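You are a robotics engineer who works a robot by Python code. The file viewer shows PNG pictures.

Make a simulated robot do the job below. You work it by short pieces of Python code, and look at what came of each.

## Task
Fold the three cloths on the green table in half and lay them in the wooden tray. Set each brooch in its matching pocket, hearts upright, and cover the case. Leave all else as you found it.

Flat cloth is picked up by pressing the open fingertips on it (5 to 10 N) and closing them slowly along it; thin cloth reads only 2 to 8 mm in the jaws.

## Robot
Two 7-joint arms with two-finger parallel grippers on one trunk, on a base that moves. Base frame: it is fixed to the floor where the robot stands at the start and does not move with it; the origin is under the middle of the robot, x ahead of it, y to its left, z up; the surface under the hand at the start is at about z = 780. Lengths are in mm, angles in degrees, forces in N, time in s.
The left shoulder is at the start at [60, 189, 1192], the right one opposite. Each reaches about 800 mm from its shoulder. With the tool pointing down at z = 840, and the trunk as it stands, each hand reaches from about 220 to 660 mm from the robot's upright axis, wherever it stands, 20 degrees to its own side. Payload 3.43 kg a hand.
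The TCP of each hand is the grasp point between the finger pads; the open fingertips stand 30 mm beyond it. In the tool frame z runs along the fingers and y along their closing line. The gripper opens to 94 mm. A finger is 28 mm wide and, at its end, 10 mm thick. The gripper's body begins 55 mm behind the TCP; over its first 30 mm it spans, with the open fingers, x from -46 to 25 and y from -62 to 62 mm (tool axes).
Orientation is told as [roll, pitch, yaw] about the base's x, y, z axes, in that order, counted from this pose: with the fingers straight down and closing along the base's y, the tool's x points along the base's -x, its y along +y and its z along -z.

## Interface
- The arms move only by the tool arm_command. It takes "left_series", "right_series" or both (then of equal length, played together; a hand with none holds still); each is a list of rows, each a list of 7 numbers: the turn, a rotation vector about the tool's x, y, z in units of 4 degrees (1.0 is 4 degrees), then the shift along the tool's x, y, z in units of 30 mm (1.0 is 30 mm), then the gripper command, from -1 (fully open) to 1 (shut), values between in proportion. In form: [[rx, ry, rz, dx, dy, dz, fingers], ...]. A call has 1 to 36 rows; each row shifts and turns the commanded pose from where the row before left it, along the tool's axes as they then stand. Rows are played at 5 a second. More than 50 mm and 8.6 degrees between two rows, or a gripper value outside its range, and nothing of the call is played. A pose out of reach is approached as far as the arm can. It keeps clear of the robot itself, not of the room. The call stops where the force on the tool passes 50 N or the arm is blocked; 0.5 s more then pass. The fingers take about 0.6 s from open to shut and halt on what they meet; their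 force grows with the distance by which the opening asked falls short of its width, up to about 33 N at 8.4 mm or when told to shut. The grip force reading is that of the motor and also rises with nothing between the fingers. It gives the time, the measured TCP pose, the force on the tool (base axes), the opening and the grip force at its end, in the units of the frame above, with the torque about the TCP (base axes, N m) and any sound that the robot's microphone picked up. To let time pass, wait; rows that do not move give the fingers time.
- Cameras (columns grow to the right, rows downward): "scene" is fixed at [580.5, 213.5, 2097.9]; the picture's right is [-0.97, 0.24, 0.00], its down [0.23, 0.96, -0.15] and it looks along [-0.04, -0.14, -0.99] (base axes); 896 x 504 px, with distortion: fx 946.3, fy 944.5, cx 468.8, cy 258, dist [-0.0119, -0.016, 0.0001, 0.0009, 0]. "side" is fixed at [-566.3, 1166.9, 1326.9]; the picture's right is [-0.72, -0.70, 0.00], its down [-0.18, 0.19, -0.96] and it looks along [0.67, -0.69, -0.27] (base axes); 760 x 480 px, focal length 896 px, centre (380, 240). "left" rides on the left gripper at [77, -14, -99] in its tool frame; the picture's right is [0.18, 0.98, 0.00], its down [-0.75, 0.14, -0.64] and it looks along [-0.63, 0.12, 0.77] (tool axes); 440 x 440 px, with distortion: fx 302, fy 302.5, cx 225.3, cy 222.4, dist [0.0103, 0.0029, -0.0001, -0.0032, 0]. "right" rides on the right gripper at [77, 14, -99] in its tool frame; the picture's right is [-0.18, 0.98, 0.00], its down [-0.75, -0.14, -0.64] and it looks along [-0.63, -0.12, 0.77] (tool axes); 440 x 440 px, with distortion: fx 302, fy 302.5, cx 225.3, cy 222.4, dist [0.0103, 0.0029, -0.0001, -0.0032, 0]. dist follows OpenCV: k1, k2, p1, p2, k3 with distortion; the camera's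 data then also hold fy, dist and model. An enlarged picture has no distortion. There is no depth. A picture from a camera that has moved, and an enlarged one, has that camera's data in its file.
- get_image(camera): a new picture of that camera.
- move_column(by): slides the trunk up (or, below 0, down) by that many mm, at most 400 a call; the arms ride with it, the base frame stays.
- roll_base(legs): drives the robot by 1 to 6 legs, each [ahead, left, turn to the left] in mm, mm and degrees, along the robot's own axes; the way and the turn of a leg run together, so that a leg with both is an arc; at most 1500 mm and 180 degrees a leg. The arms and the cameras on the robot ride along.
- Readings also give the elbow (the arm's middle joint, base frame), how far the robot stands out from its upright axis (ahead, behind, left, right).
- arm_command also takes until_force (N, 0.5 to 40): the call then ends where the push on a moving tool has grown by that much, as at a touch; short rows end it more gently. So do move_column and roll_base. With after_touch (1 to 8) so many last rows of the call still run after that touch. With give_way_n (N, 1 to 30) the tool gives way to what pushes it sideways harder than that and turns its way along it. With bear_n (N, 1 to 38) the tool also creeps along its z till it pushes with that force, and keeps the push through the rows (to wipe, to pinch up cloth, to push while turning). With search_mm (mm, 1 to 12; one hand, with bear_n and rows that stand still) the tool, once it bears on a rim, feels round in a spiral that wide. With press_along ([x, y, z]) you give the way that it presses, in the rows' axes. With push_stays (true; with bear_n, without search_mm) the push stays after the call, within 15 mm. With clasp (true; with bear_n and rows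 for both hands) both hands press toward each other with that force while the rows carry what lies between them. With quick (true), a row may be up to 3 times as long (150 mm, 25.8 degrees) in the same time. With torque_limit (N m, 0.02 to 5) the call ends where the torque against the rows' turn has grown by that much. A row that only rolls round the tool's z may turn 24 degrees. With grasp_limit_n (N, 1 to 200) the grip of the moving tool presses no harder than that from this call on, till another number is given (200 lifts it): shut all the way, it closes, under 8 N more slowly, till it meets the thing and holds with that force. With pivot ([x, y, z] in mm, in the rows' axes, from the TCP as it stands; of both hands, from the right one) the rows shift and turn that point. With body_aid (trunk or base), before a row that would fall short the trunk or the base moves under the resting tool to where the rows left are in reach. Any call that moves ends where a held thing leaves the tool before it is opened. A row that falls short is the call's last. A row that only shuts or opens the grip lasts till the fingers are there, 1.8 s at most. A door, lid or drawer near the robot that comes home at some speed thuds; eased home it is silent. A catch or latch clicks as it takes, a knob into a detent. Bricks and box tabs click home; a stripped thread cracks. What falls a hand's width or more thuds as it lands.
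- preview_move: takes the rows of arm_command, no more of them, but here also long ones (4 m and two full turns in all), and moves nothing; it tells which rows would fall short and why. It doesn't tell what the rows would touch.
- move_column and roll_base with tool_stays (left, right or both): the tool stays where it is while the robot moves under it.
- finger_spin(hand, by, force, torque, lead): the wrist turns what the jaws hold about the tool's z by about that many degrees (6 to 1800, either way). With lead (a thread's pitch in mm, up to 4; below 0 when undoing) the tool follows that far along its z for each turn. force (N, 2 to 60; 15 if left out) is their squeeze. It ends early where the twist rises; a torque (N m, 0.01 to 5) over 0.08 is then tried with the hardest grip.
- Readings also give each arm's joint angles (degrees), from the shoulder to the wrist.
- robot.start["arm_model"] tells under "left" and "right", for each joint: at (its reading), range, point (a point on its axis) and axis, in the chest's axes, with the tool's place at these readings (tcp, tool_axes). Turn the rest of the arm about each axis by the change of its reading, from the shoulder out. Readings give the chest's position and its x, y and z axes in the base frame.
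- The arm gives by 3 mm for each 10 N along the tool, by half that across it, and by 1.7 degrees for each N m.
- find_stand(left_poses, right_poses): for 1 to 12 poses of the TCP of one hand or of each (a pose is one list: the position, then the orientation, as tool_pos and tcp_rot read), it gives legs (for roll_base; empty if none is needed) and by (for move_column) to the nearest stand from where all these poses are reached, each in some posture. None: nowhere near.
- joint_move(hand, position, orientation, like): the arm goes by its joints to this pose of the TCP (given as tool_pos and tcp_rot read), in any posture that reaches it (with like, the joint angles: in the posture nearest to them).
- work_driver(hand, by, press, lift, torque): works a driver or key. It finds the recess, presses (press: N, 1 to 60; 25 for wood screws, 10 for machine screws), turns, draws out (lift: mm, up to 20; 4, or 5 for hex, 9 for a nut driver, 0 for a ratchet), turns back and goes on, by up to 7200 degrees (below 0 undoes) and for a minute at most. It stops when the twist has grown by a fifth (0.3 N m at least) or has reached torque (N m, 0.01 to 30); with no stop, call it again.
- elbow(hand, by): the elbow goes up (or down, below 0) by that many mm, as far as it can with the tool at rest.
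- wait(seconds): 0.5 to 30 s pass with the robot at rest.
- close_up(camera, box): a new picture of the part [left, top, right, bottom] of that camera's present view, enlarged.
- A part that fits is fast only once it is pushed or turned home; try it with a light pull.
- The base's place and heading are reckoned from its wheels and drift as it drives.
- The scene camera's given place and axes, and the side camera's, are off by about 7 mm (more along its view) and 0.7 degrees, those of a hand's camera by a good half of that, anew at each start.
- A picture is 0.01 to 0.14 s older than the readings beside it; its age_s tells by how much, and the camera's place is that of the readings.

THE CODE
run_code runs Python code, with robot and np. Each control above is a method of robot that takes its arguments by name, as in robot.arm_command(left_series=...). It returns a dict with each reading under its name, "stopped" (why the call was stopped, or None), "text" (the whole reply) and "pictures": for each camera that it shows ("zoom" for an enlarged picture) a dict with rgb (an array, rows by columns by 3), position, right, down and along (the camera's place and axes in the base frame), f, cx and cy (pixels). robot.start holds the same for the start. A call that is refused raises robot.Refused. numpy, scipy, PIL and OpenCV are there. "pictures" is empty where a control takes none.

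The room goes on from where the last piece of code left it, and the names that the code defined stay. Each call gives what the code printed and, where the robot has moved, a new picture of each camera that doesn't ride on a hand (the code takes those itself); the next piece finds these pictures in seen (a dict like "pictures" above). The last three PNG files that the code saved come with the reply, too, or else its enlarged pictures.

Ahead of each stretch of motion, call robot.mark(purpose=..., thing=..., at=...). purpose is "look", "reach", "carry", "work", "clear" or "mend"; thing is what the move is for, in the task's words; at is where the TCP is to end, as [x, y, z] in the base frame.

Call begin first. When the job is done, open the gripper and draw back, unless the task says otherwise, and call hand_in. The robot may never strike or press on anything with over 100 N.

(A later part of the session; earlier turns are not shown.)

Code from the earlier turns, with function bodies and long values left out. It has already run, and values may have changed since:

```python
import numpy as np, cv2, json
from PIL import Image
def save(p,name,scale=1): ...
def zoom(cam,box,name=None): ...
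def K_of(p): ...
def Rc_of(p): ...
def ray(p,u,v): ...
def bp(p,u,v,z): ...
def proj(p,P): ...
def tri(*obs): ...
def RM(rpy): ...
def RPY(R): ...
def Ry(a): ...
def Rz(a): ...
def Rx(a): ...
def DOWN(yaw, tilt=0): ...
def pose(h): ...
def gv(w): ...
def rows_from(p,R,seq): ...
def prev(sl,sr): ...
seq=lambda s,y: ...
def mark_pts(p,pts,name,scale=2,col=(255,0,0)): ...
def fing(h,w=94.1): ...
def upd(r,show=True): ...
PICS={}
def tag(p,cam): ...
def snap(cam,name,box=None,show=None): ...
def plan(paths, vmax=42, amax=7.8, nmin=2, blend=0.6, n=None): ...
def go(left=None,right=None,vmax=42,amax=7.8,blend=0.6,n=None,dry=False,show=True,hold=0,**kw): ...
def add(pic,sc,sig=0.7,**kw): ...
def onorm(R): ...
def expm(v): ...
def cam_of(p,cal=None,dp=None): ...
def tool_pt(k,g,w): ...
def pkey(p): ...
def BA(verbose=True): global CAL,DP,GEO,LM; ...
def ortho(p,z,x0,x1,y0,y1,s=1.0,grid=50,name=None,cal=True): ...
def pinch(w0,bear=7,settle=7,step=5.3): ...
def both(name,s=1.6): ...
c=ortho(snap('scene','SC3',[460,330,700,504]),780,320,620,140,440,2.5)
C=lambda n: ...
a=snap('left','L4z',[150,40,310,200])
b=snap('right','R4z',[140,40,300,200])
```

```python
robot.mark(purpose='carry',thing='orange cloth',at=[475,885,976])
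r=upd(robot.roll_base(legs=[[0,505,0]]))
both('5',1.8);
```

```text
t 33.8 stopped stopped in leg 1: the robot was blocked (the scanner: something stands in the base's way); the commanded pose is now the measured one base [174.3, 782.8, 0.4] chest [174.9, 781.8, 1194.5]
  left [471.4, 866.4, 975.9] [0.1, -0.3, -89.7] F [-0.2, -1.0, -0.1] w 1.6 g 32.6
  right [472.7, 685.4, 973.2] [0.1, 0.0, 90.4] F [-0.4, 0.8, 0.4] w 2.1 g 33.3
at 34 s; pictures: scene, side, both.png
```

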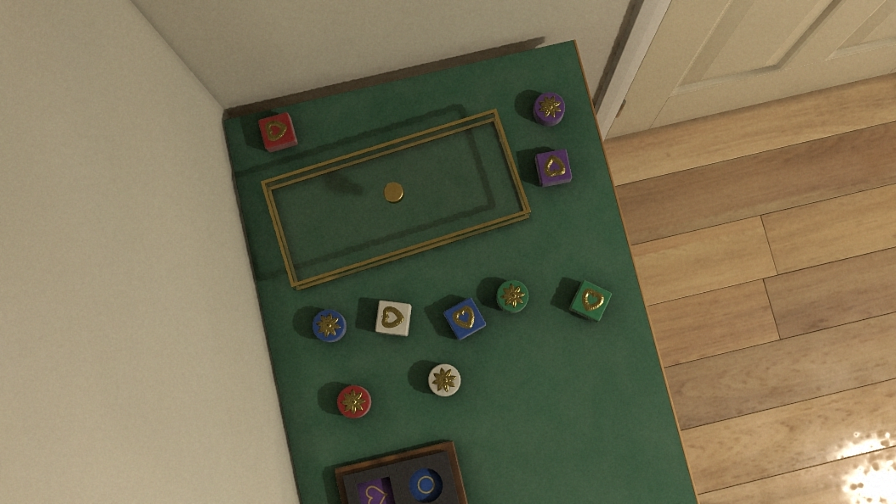

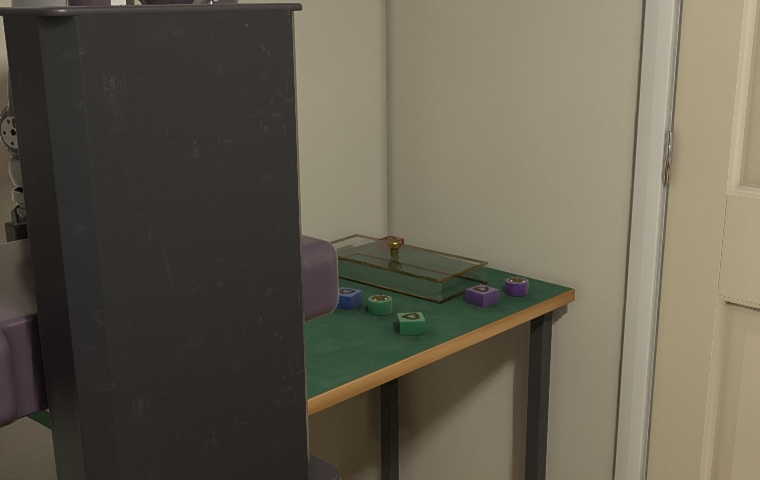

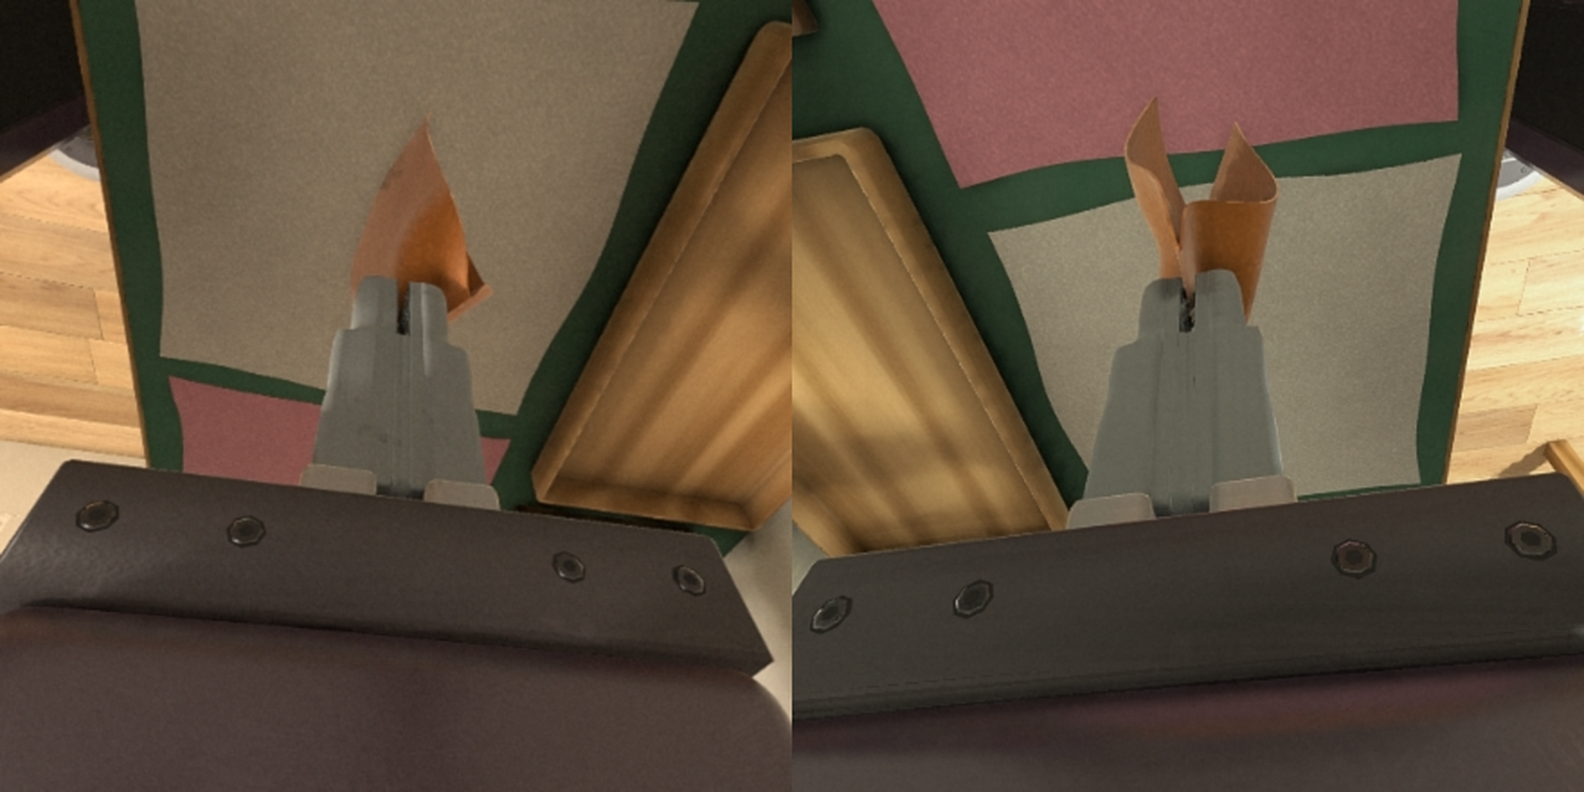

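```python
print(r['text'])
snap('scene','SC5'); 
for n,b in [('u_red',[240,95,390,180]),('u_pur',[470,85,650,195]),('u_a',[300,290,450,375]),('u_b',[420,265,620,350]),('u_c',[325,355,475,440]),('u_case',[325,420,475,504]),('u_cov',[240,90,560,300])]:
    snap('scene',n,b)
a=ortho(PICS['L5'],812,300,850,580,1000,1.8); b=ortho(PICS['R5'],810,300,850,580,1000,1.8)
Image.fromarray(np.hstack([a,b])).save('o1.png')
a=ortho(PICS['L5'],783,300,850,580,1000,1.8); b=ortho(PICS['R5'],781,300,850,580,1000,1.8)
Image.fromarray(np.hstack([a,b])).save('o2.png')
```

```text
time_s: 33.8
left_tool_pos: [471.4, 866.4, 975.9]
left_tcp_rot: [0.1, -0.3, -89.7]
left_contact_force: [-0.2, -1.0, -0.1]
left_ft_torque: [-0.01, -0.03, -0.02]
left_width: 1.6
left_grasp_force: 32.6
left_joint angles: [-24.0, 10.0, 35.6, 121.6, 1.0, 12.6, -67.1]
left_elbow: [384.1, 905.1, 1438.0]
right_tool_pos: [472.7, 685.4, 973.2]
right_tcp_rot: [0.1, 0.0, 90.4]
right_contact_force: [-0.4, 0.8, 0.4]
right_ft_torque: [0.05, -0.04, 0.01]
right_width: 2.1
right_grasp_force: 33.3
right_joint angles: [-20.8, 7.4, 39.7, 120.2, 0.0, 12.8, -69.2]
right_elbow: [384.9, 651.9, 1435.0]
trunk travel left (down, up): [-767.0, 223.0]
robot x, y, heading: [174.3, 782.8, 0.4]
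stands out: [350.0, 240.0, 280.0, 270.0]
chest position: [174.9, 781.8, 1194.5]
chest axes: [[1.0, 0.0081, -0.001], [-0.0081, 1.0, 0.0001], [0.001, 0.0, 1.0]]
stops so far: 1
stopped in leg 1: the robot was blocked (the scanner: something stands in the base's way); the commanded pose is now the measured one
at 34 s; pictures: o1.png, o2.png
```

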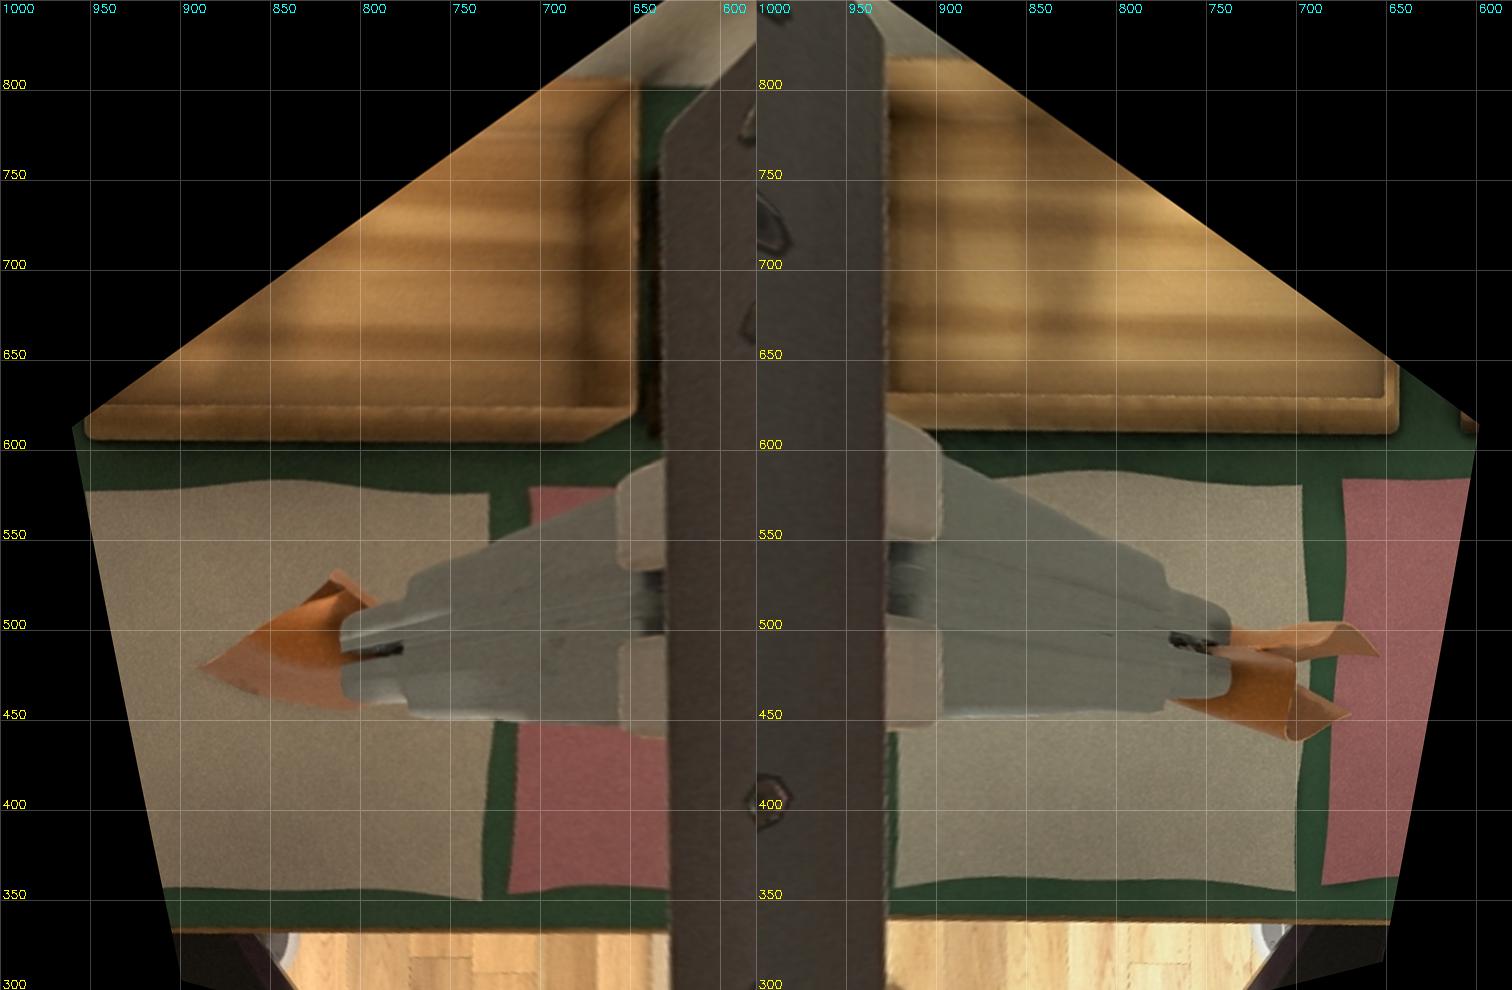

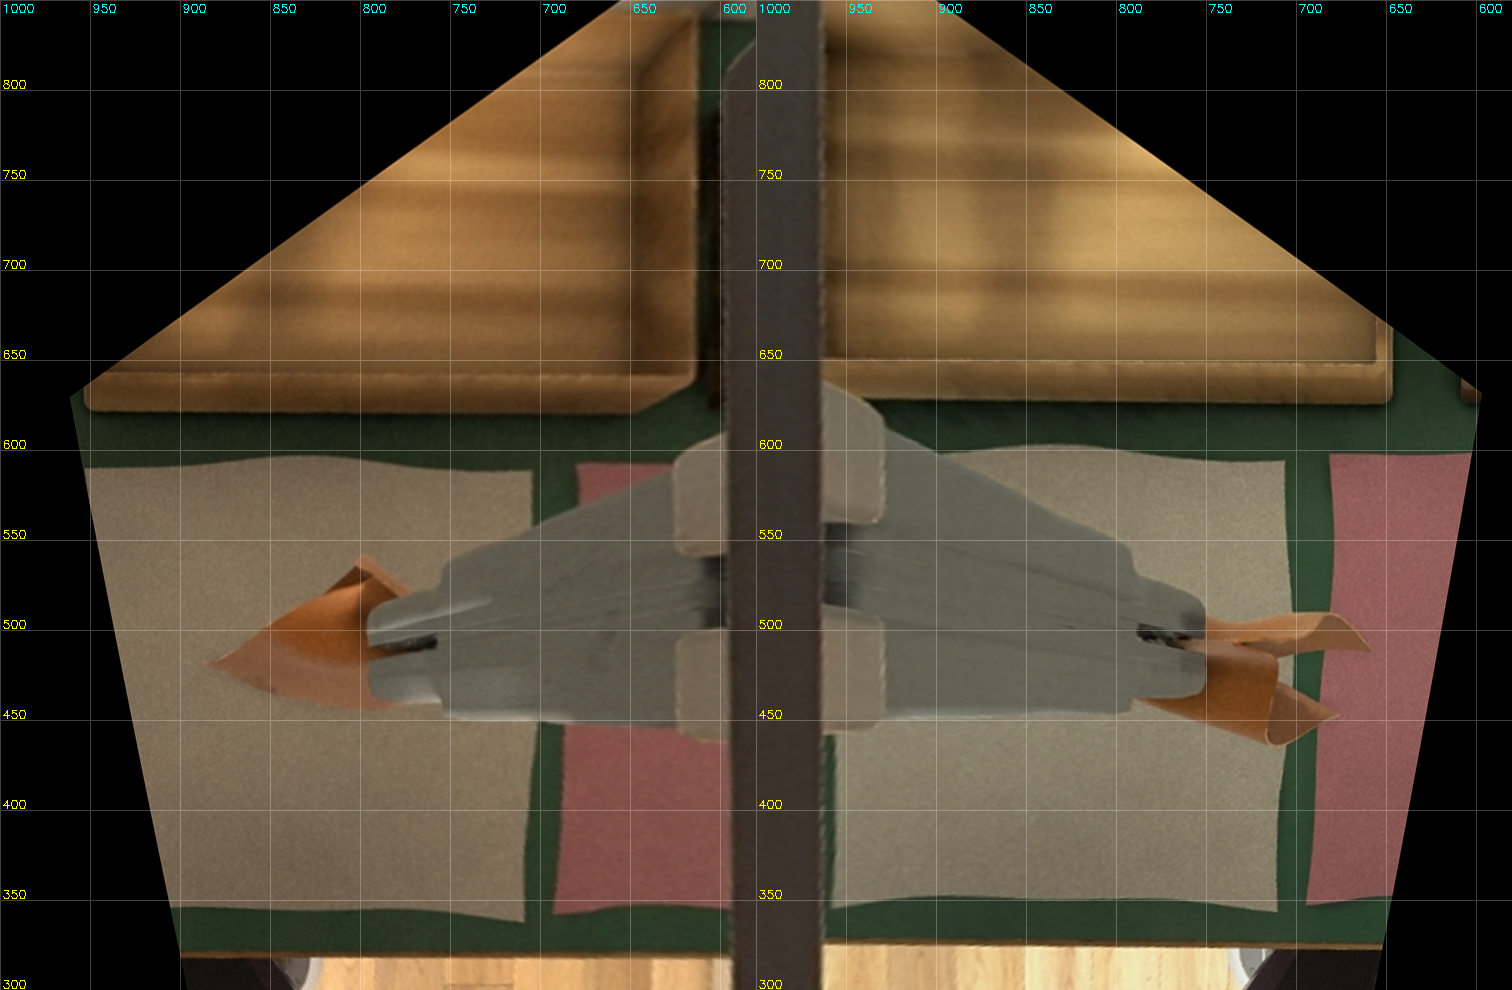

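```python
def tip2tcp(tip,R): return np.array(tip,float)-30*R[:,2]
def two(pts,yc,half=90.5,dx=(0,4),dz=(2.6,0)):
    # pts: (x_tip,z_tip,tilt,width)
    L=[];Rr=[]
    for x,z,t,w in pts:
        A=DOWN(-90,t);Bm=DOWN(90,t)
        L.append((tip2tcp([x+dx[0],yc+half,z+dz[0]],A),A,w)); Rr.append((tip2tcp([x+dx[1],yc-half,z+dz[1]],Bm),Bm,w))
    return dict(left=L,right=Rr)
robot.mark(purpose='carry',thing='orange cloth',at=[650,886,826])
a=two([(783,940,30,0)],796)
go(**a,dry=True,vmax=32,blend=1.5)
go(**a,vmax=32,blend=1.5)
both('6',1.8)
a=ortho(PICS['L6'],812,560,880,580,1000,1.8); b=ortho(PICS['R6'],810,560,880,580,1000,1.8)
Image.fromarray(np.hstack([a,b])).save('o1.png')
```

```text
13 rows; every row is in reach
13 rows
t 37.5 stopped None base [174.3, 782.9, 0.4] chest [176.6, 782.0, 1194.4]
  left [767.7, 886.5, 968.8] [30.1, 0.0, -90.2] F [-0.3, -0.7, -0.4] w 1.6 g 32.9
  right [772.0, 705.2, 966.0] [-29.9, 0.1, 90.0] F [1.0, 0.9, -0.1] w 2.1 g 32.7
at 38 s; pictures: scene, side, both.png, o1.png
```

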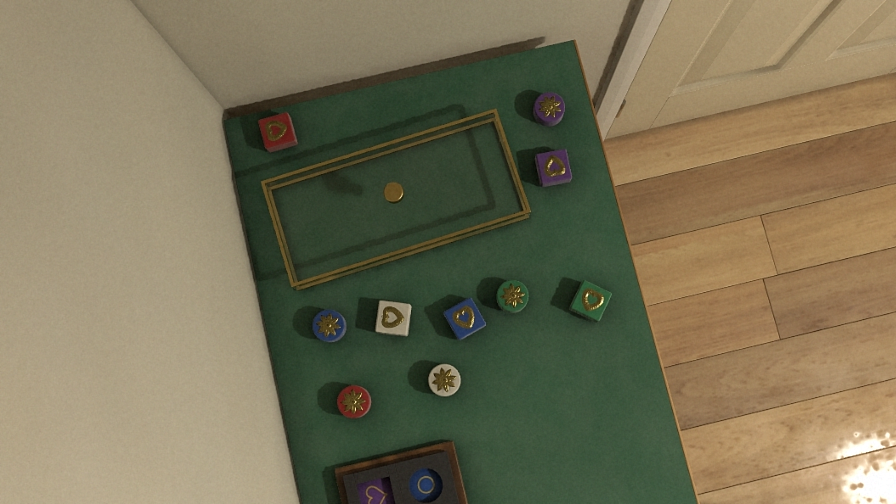

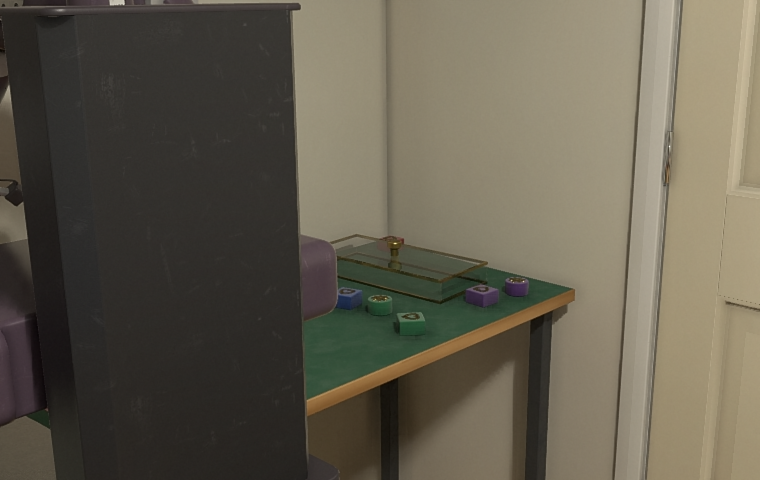

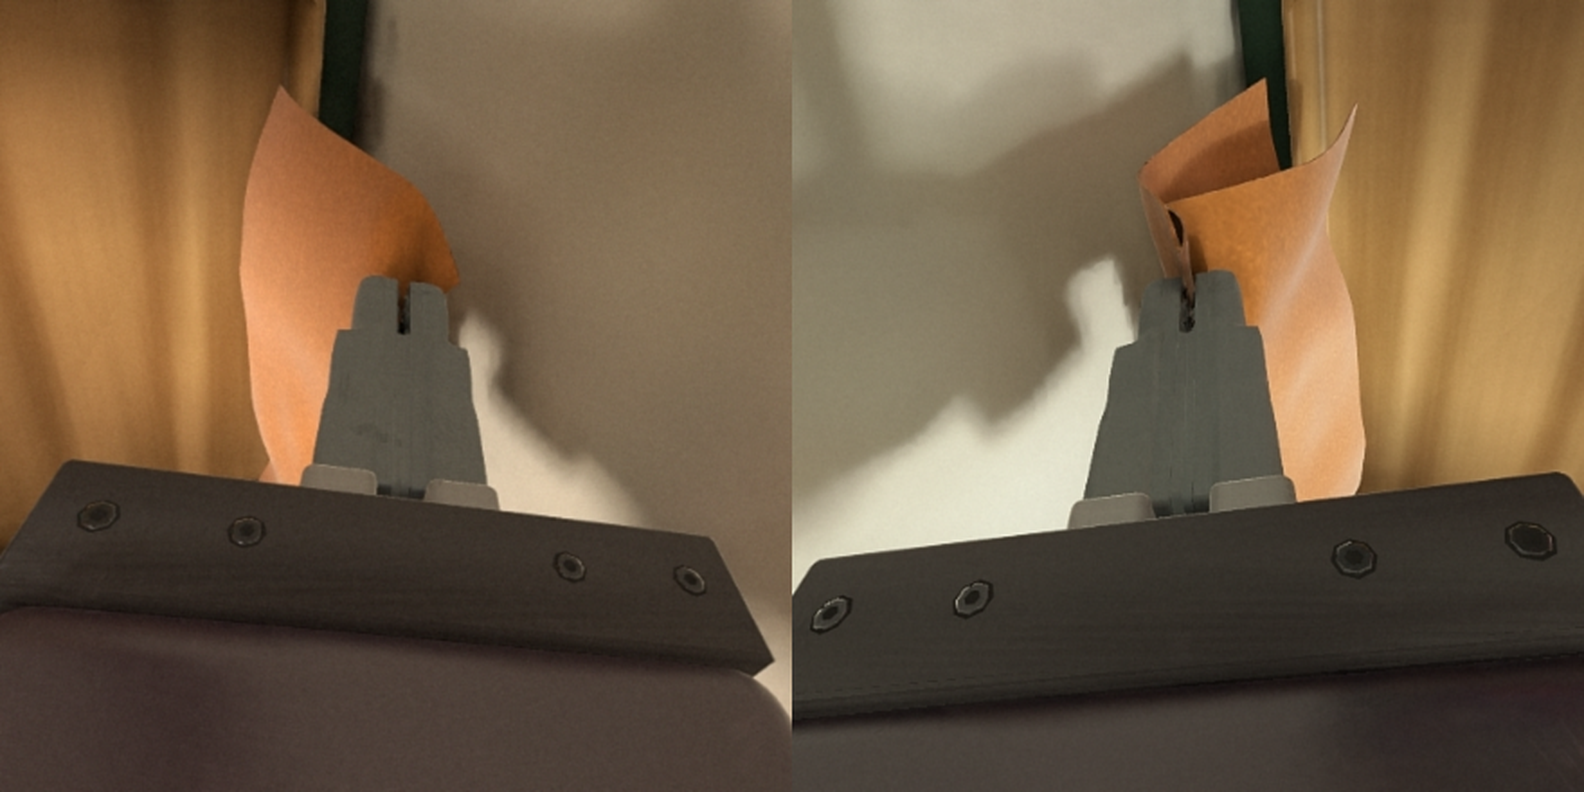

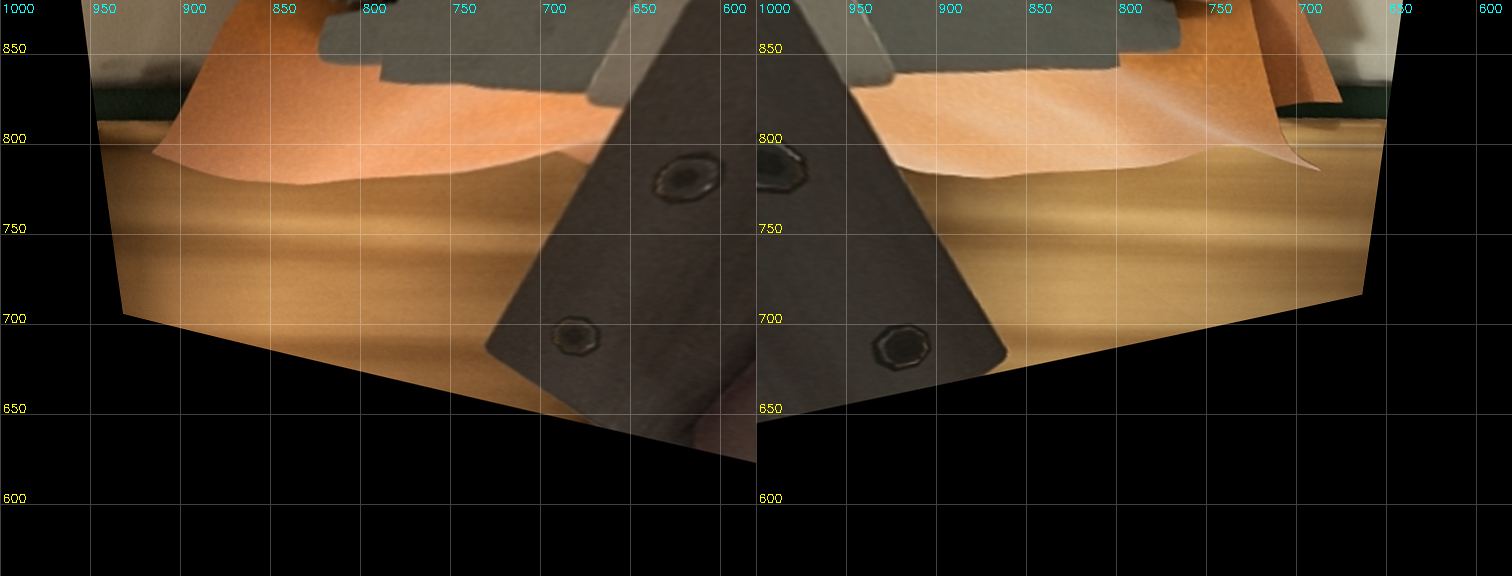

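```python
a=two([(781,900,30,0),(760,878,30,0),(722,847,30,0),(690,820,30,0),(664,800,30,0)],796)
go(**a,vmax=14,blend=0.8)
both('7',1.8)
a=ortho(PICS['L7'],792,580,850,620,980,2); b=ortho(PICS['R7'],790,580,850,620,980,2)
Image.fromarray(np.hstack([a,b])).save('o1.png')
```

```text
16 rows
t 41.3 stopped None base [174.3, 782.9, 0.4] chest [175.7, 782.1, 1197.6]
  left [649.0, 885.8, 828.8] [30.0, -0.1, -89.8] F [0.3, -0.4, -0.4] w 1.6 g 32.8
  right [653.6, 705.4, 826.4] [-30.1, 0.1, 90.0] F [0.6, 0.5, -0.6] w 2.1 g 33.4
at 41 s; pictures: scene, side, both.png, o1.png
```

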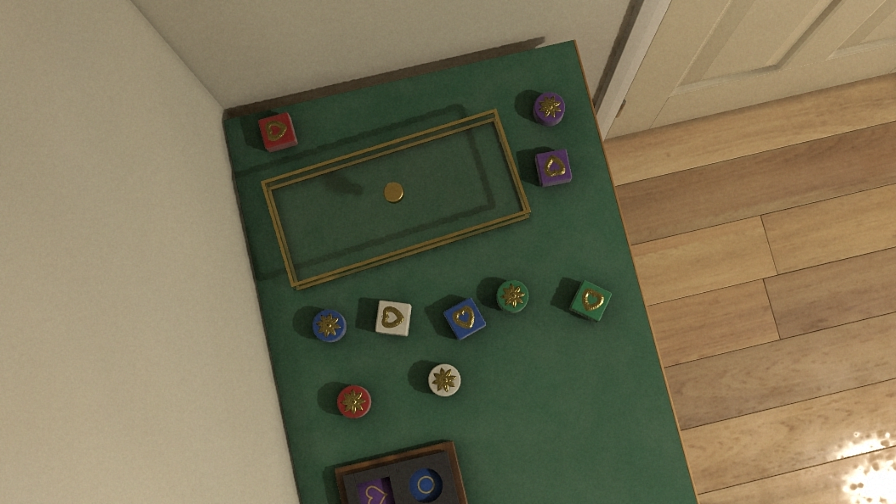

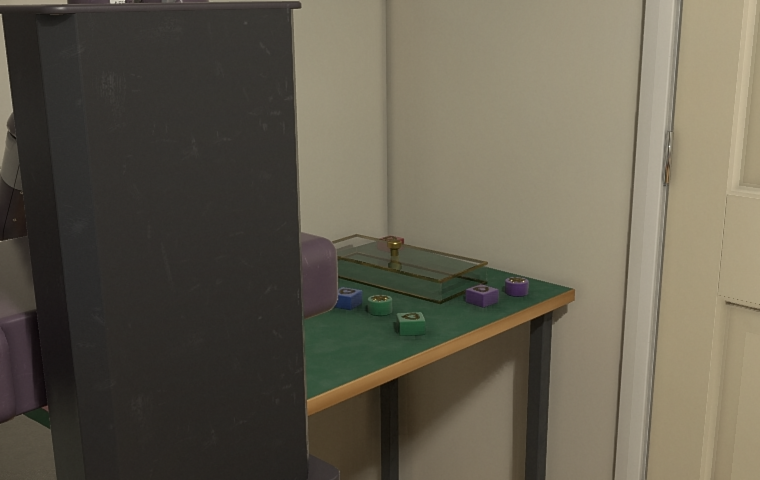

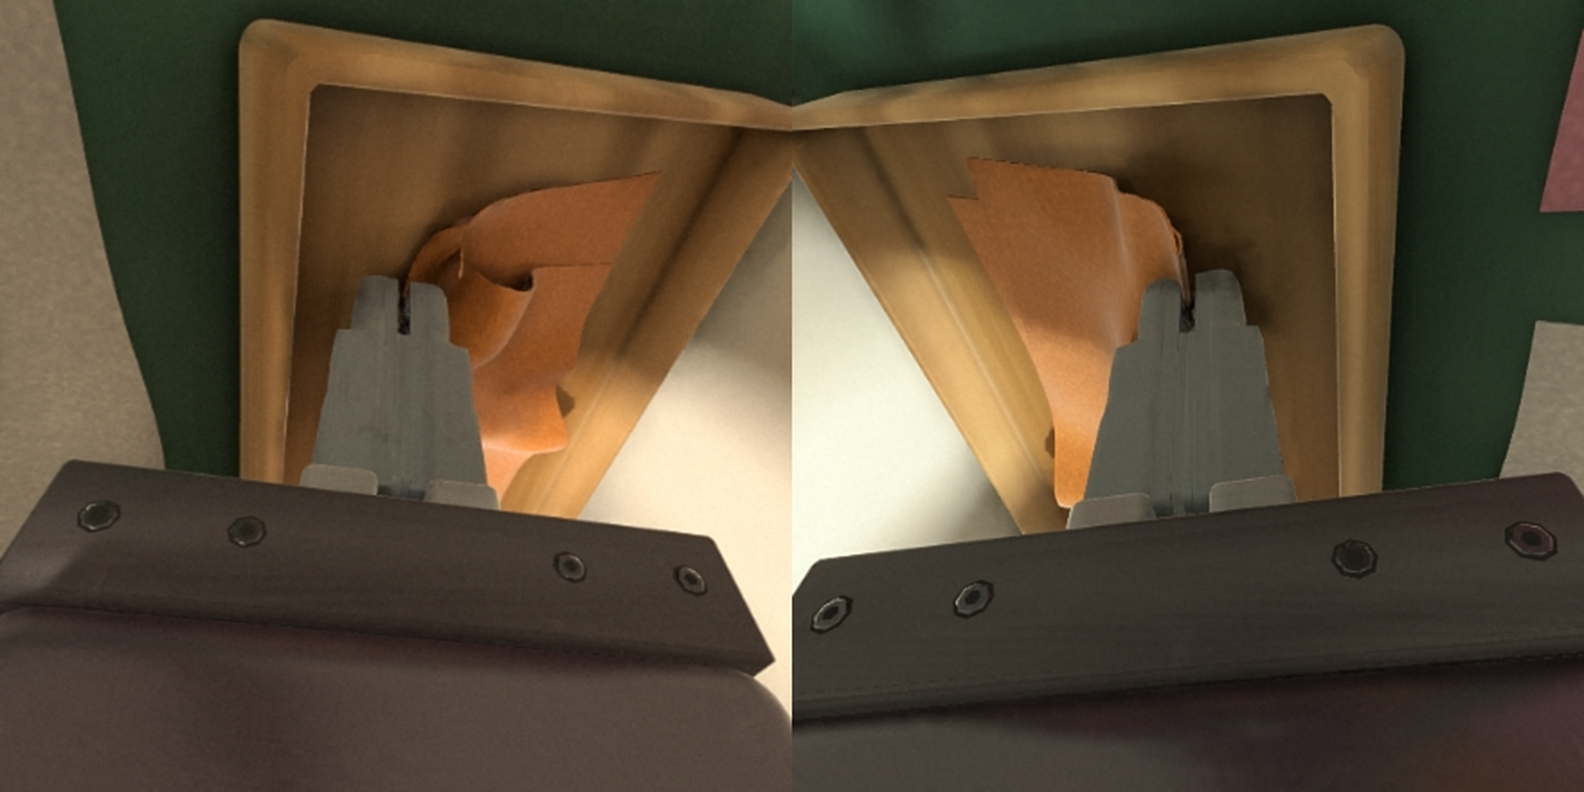

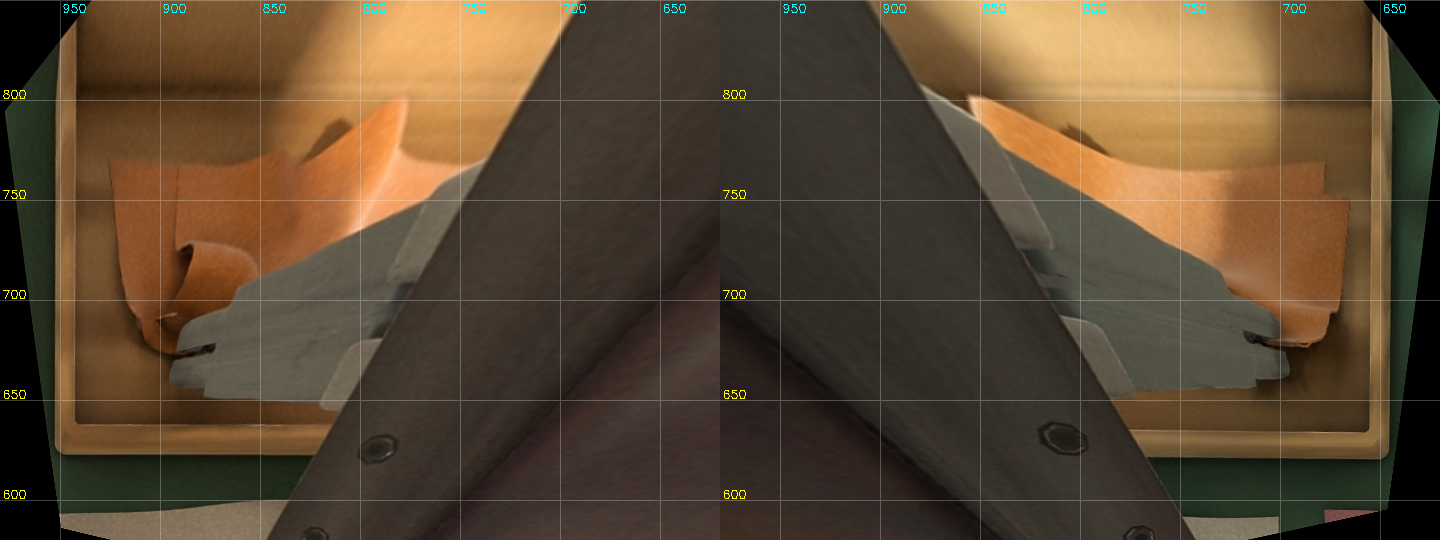

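```python
a=snap('left','L7z',[200,70,400,270]); b=snap('right','R7z',[60,70,270,280])
save(np.hstack([a['rgb'],b['rgb']]),'both.png',1.9)
print(tri((C('L7'),566/1.8,445/1.8),(C('R7'),(1058-792)/1.8,503/1.8)))
```

```text
(array([763.51, 811.76, 811.88]), [1.2, 1.2])
at 41 s; pictures: both.png
```

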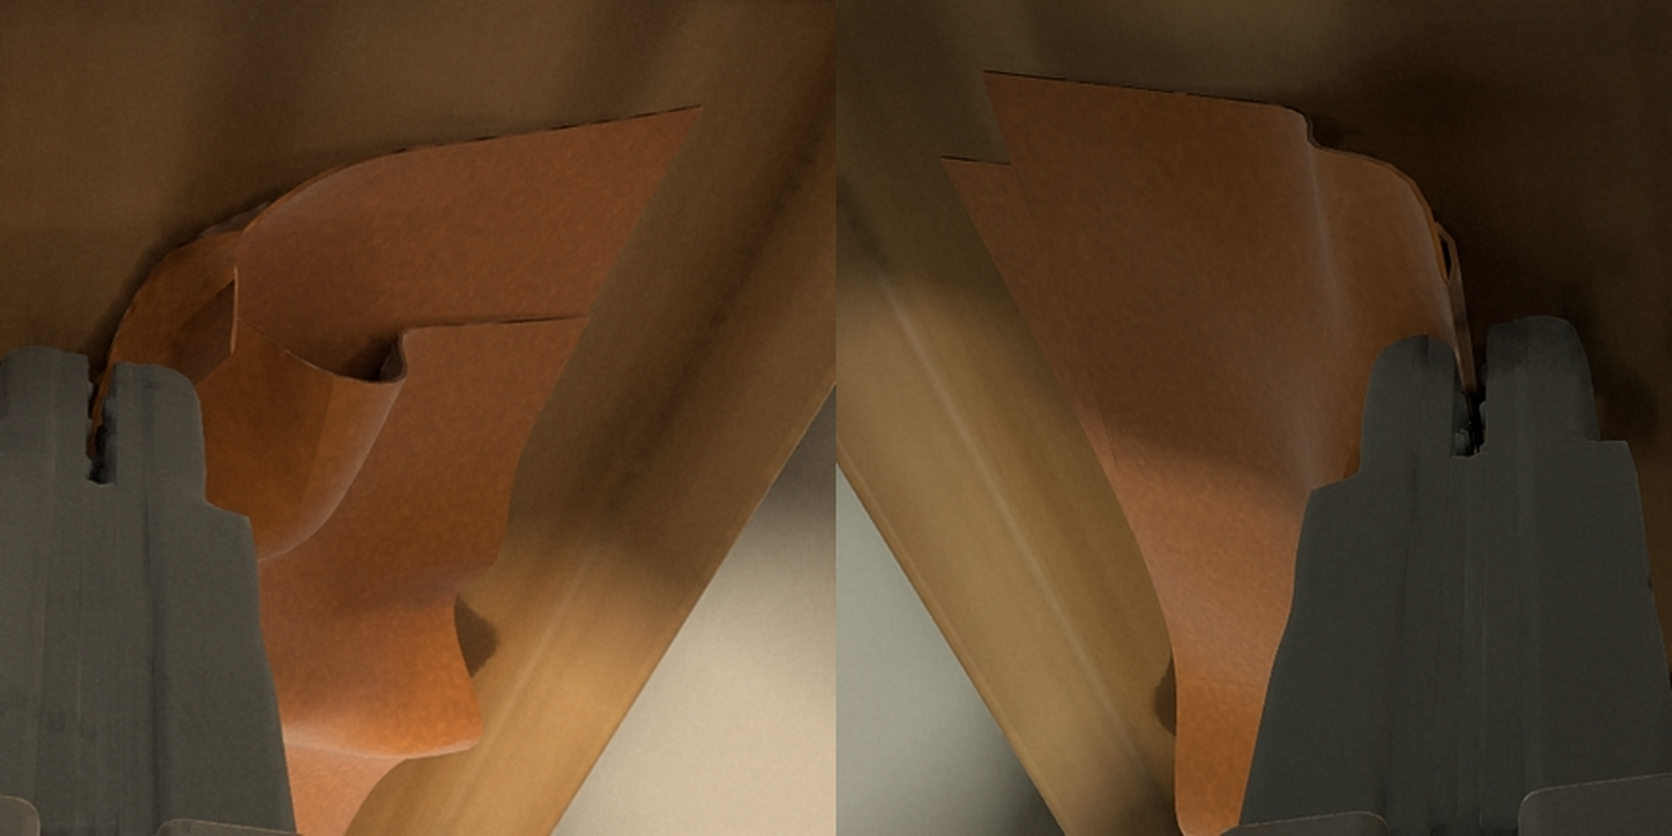

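```python
robot.mark(purpose='clear',thing='orange cloth',at=[625,886,900])
a=two([(664,800,30,16),(659,812,30,24),(640,875,25,50)],796)
go(**a,vmax=[5,8,25],blend=0.5)
both('8',1.8)
a=ortho(PICS['L8'],792,580,850,620,980,2); b=ortho(PICS['R8'],790,580,850,620,980,2)
Image.fromarray(np.hstack([a,b])).save('o1.png')
```

```text
6 rows
t 43.5 stopped None base [174.3, 782.9, 0.4] chest [175.6, 781.9, 1197.0]
  left [627.7, 886.6, 904.5] [24.8, 0.1, -89.9] F [-0.1, 0.5, -0.2] w 49.7 g 0.0
  right [631.2, 706.0, 901.8] [-24.8, -0.2, 90.2] F [1.0, -0.2, -0.3] w 49.9 g 0.0
at 44 s; pictures: scene, side, both.png, o1.png
```

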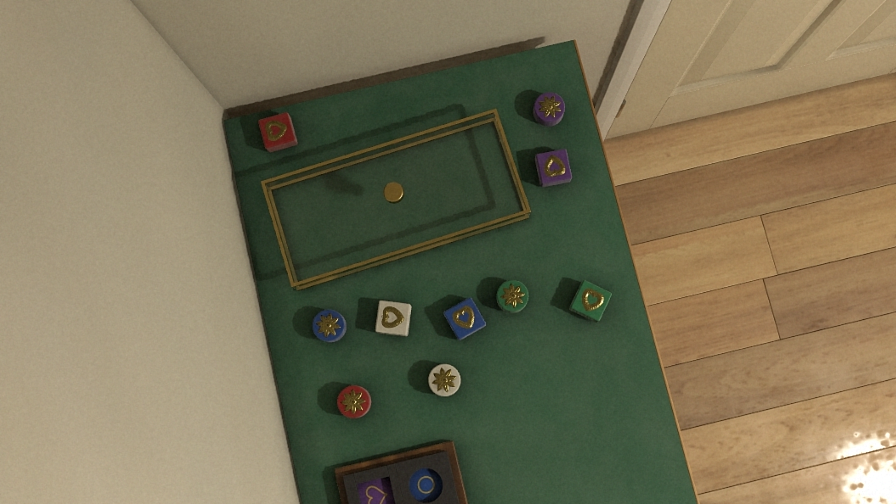

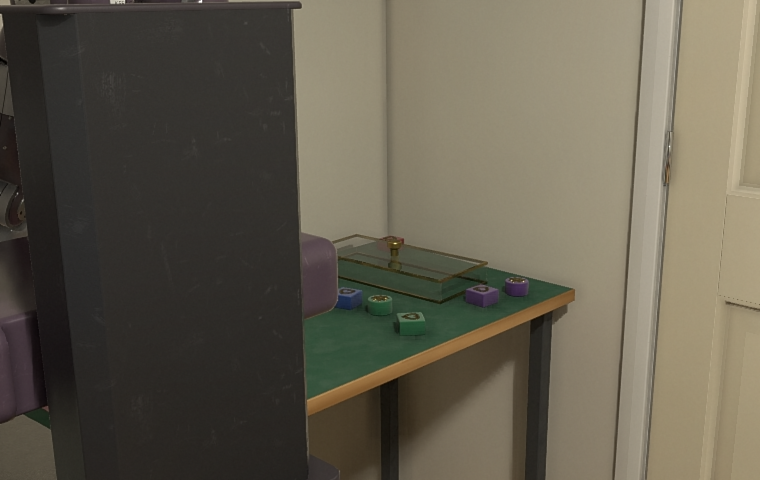

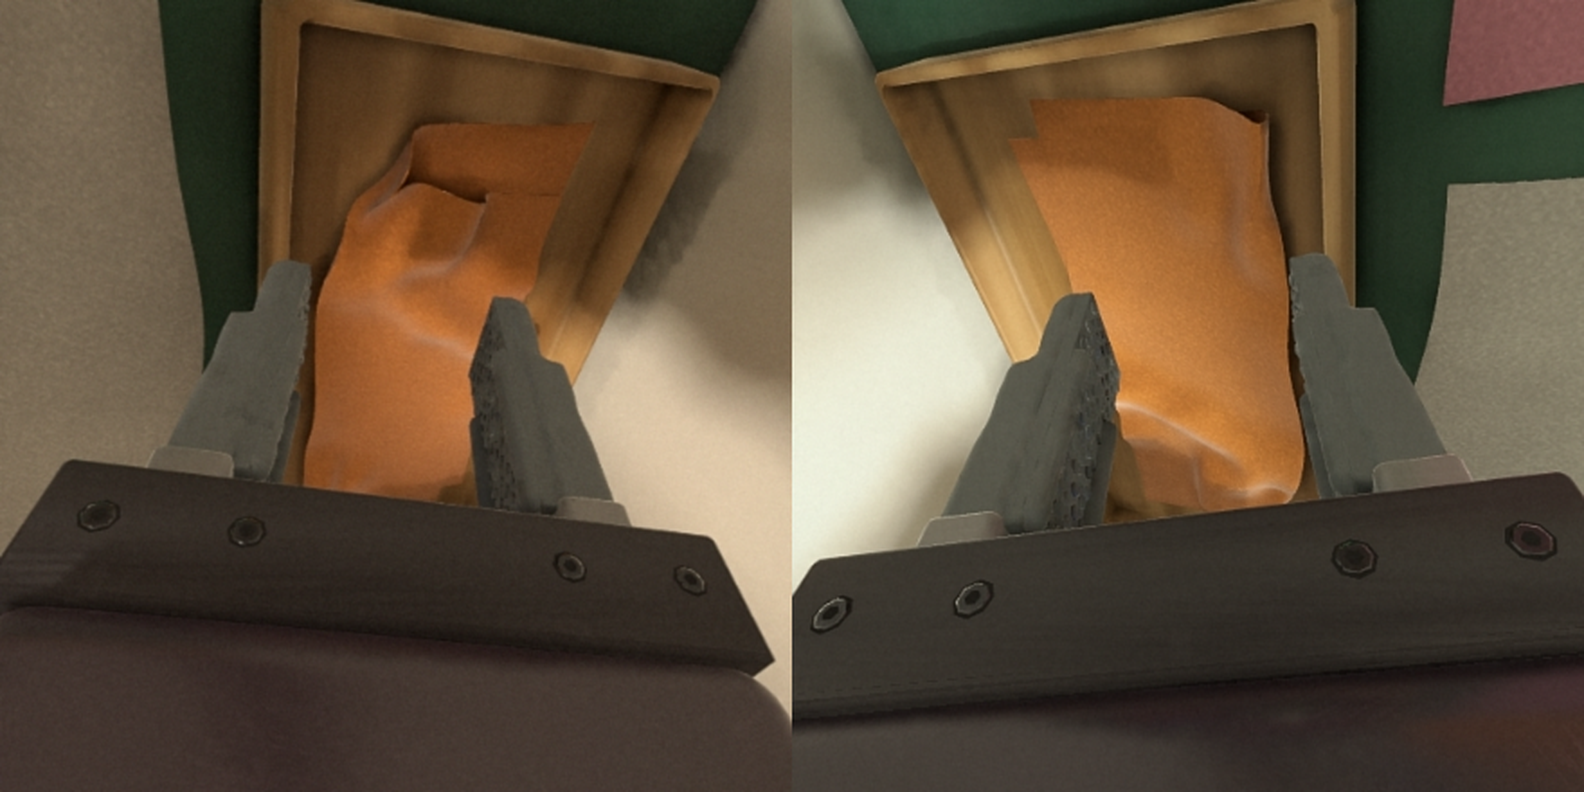

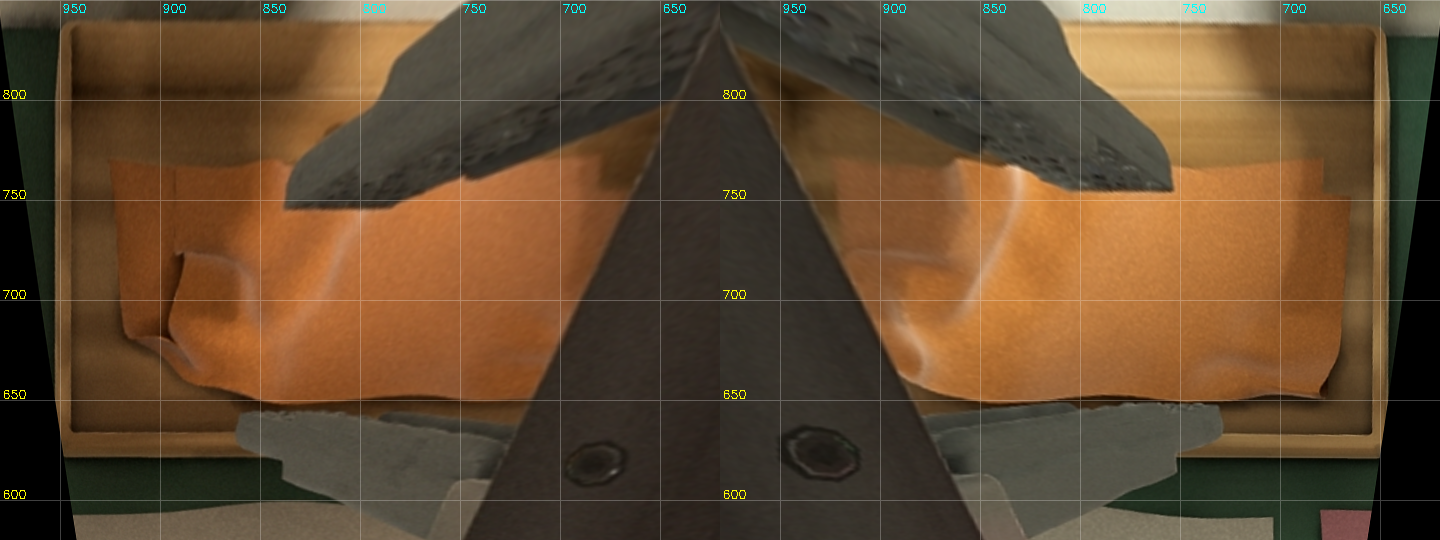

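```python
robot.mark(purpose='mend',thing='orange cloth',at=[750,868,820])
go(left=[([740,868,865],DOWN(-90,4),0),([750,869,828],DOWN(-90),0)],right=[([730,722,862],DOWN(90,4),0),([738,722,825],DOWN(90),0)],vmax=[35,20])
both('9',1.8);
```

```text
7 rows
t 47.6 stopped None base [174.2, 782.9, 0.4] chest [177.3, 782.0, 1191.4]
  left [750.2, 869.2, 828.0] [0.1, 0.1, -90.3] F [-0.1, -0.1, 0.3] w 0.0 g 25.9
  right [738.0, 721.5, 825.5] [-0.2, 0.0, 89.7] F [0.3, 0.0, 0.2] w 0.0 g 25.1
at 48 s; pictures: scene, side, both.png
```

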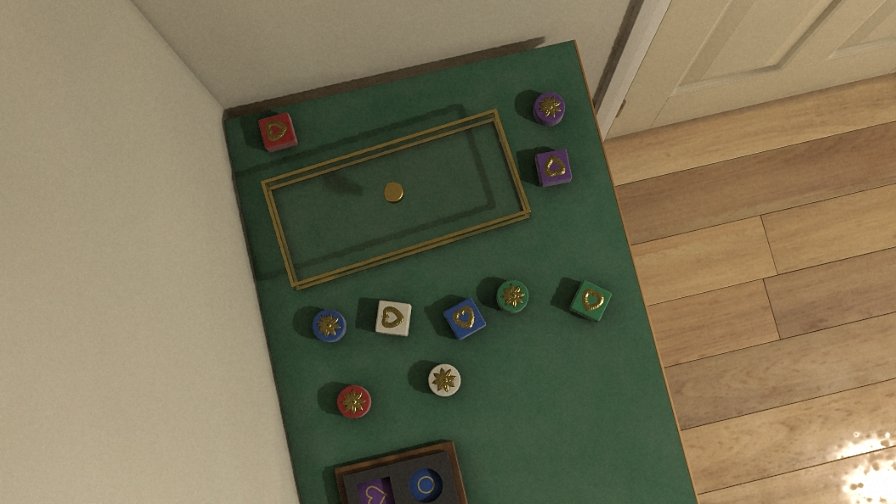

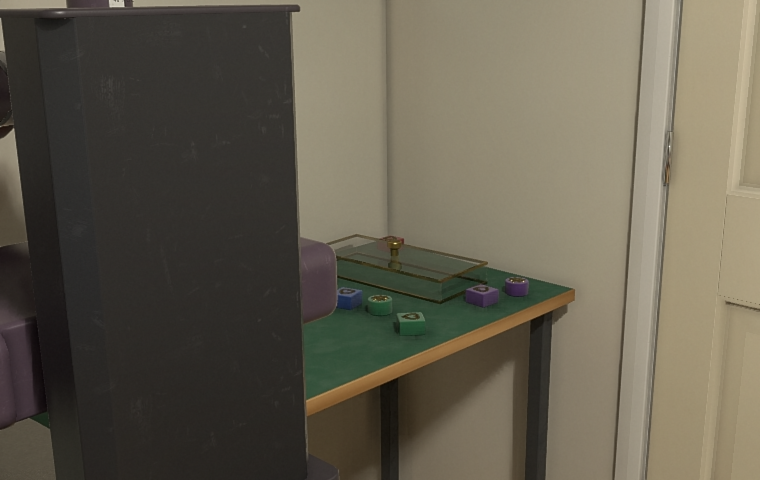

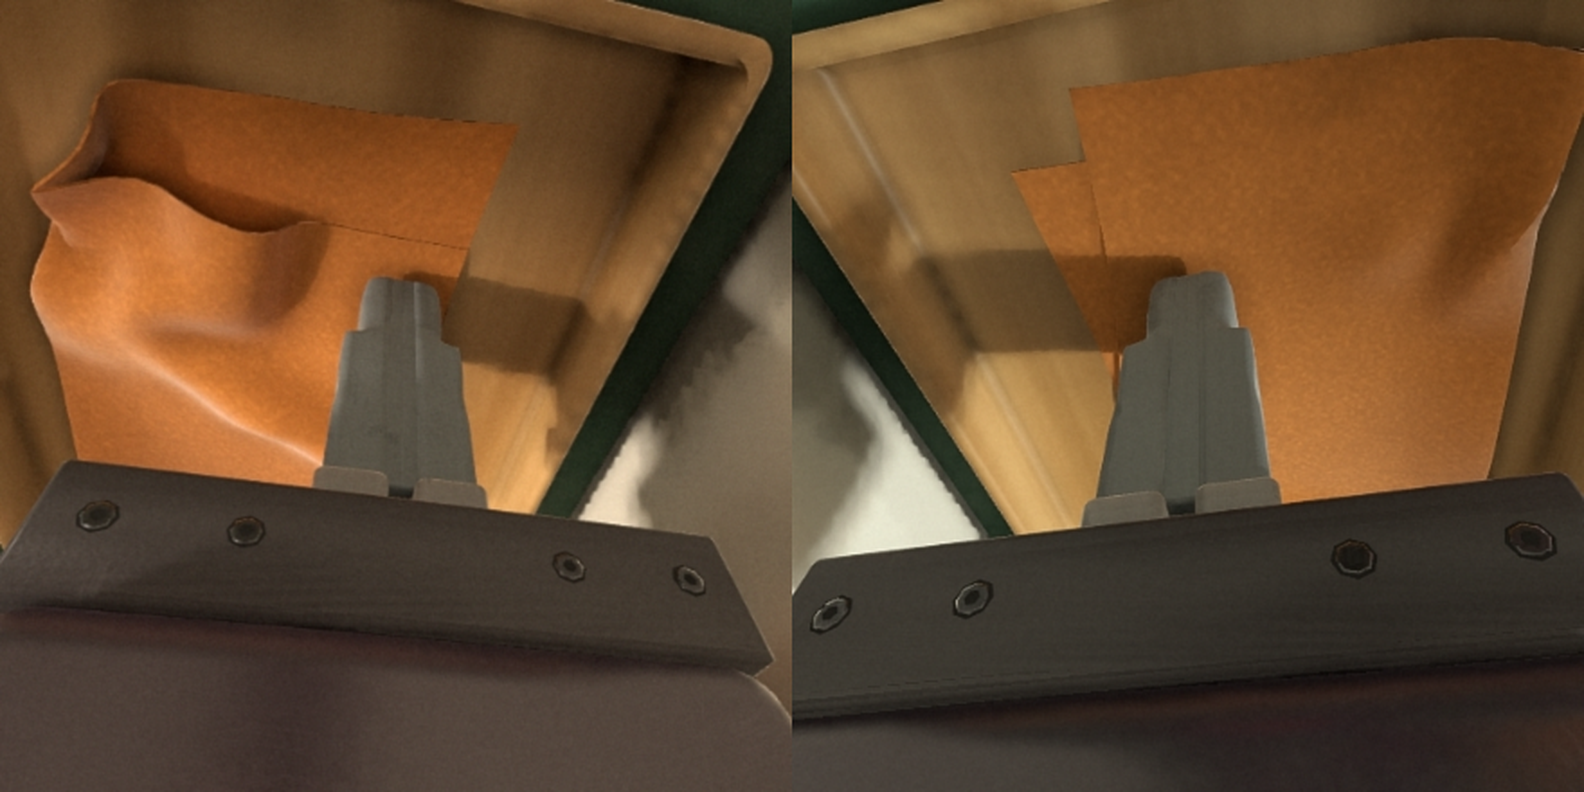

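```python
def shift_row(h,d,w): 
    p,R=pose(h); return [0,0,0,*map(float,R.T@np.array(d,float)/30),gv(w)]
Z=lambda w:[0,0,0,0,0,0,gv(w)]
rl=[Z(0)]*7+[shift_row('left',[0.9,3,0],0)]*8+[Z(0)]
r=upd(robot.arm_command(left_series=rl,right_series=[Z(0)]*len(rl),bear_n=3))
both('10',1.8);
```

```text
t 51.1 stopped None base [174.3, 782.9, 0.4] chest [176.7, 781.9, 1191.6]
  left [756.6, 892.7, 821.0] [0.1, -0.1, -90.3] F [-0.7, -2.6, 3.6] w 0.0 g 26.1
  right [738.5, 721.4, 817.9] [-0.3, 0.0, 89.7] F [0.3, 1.5, 2.3] w 0.0 g 26.0
at 51 s; pictures: scene, side, both.png
```

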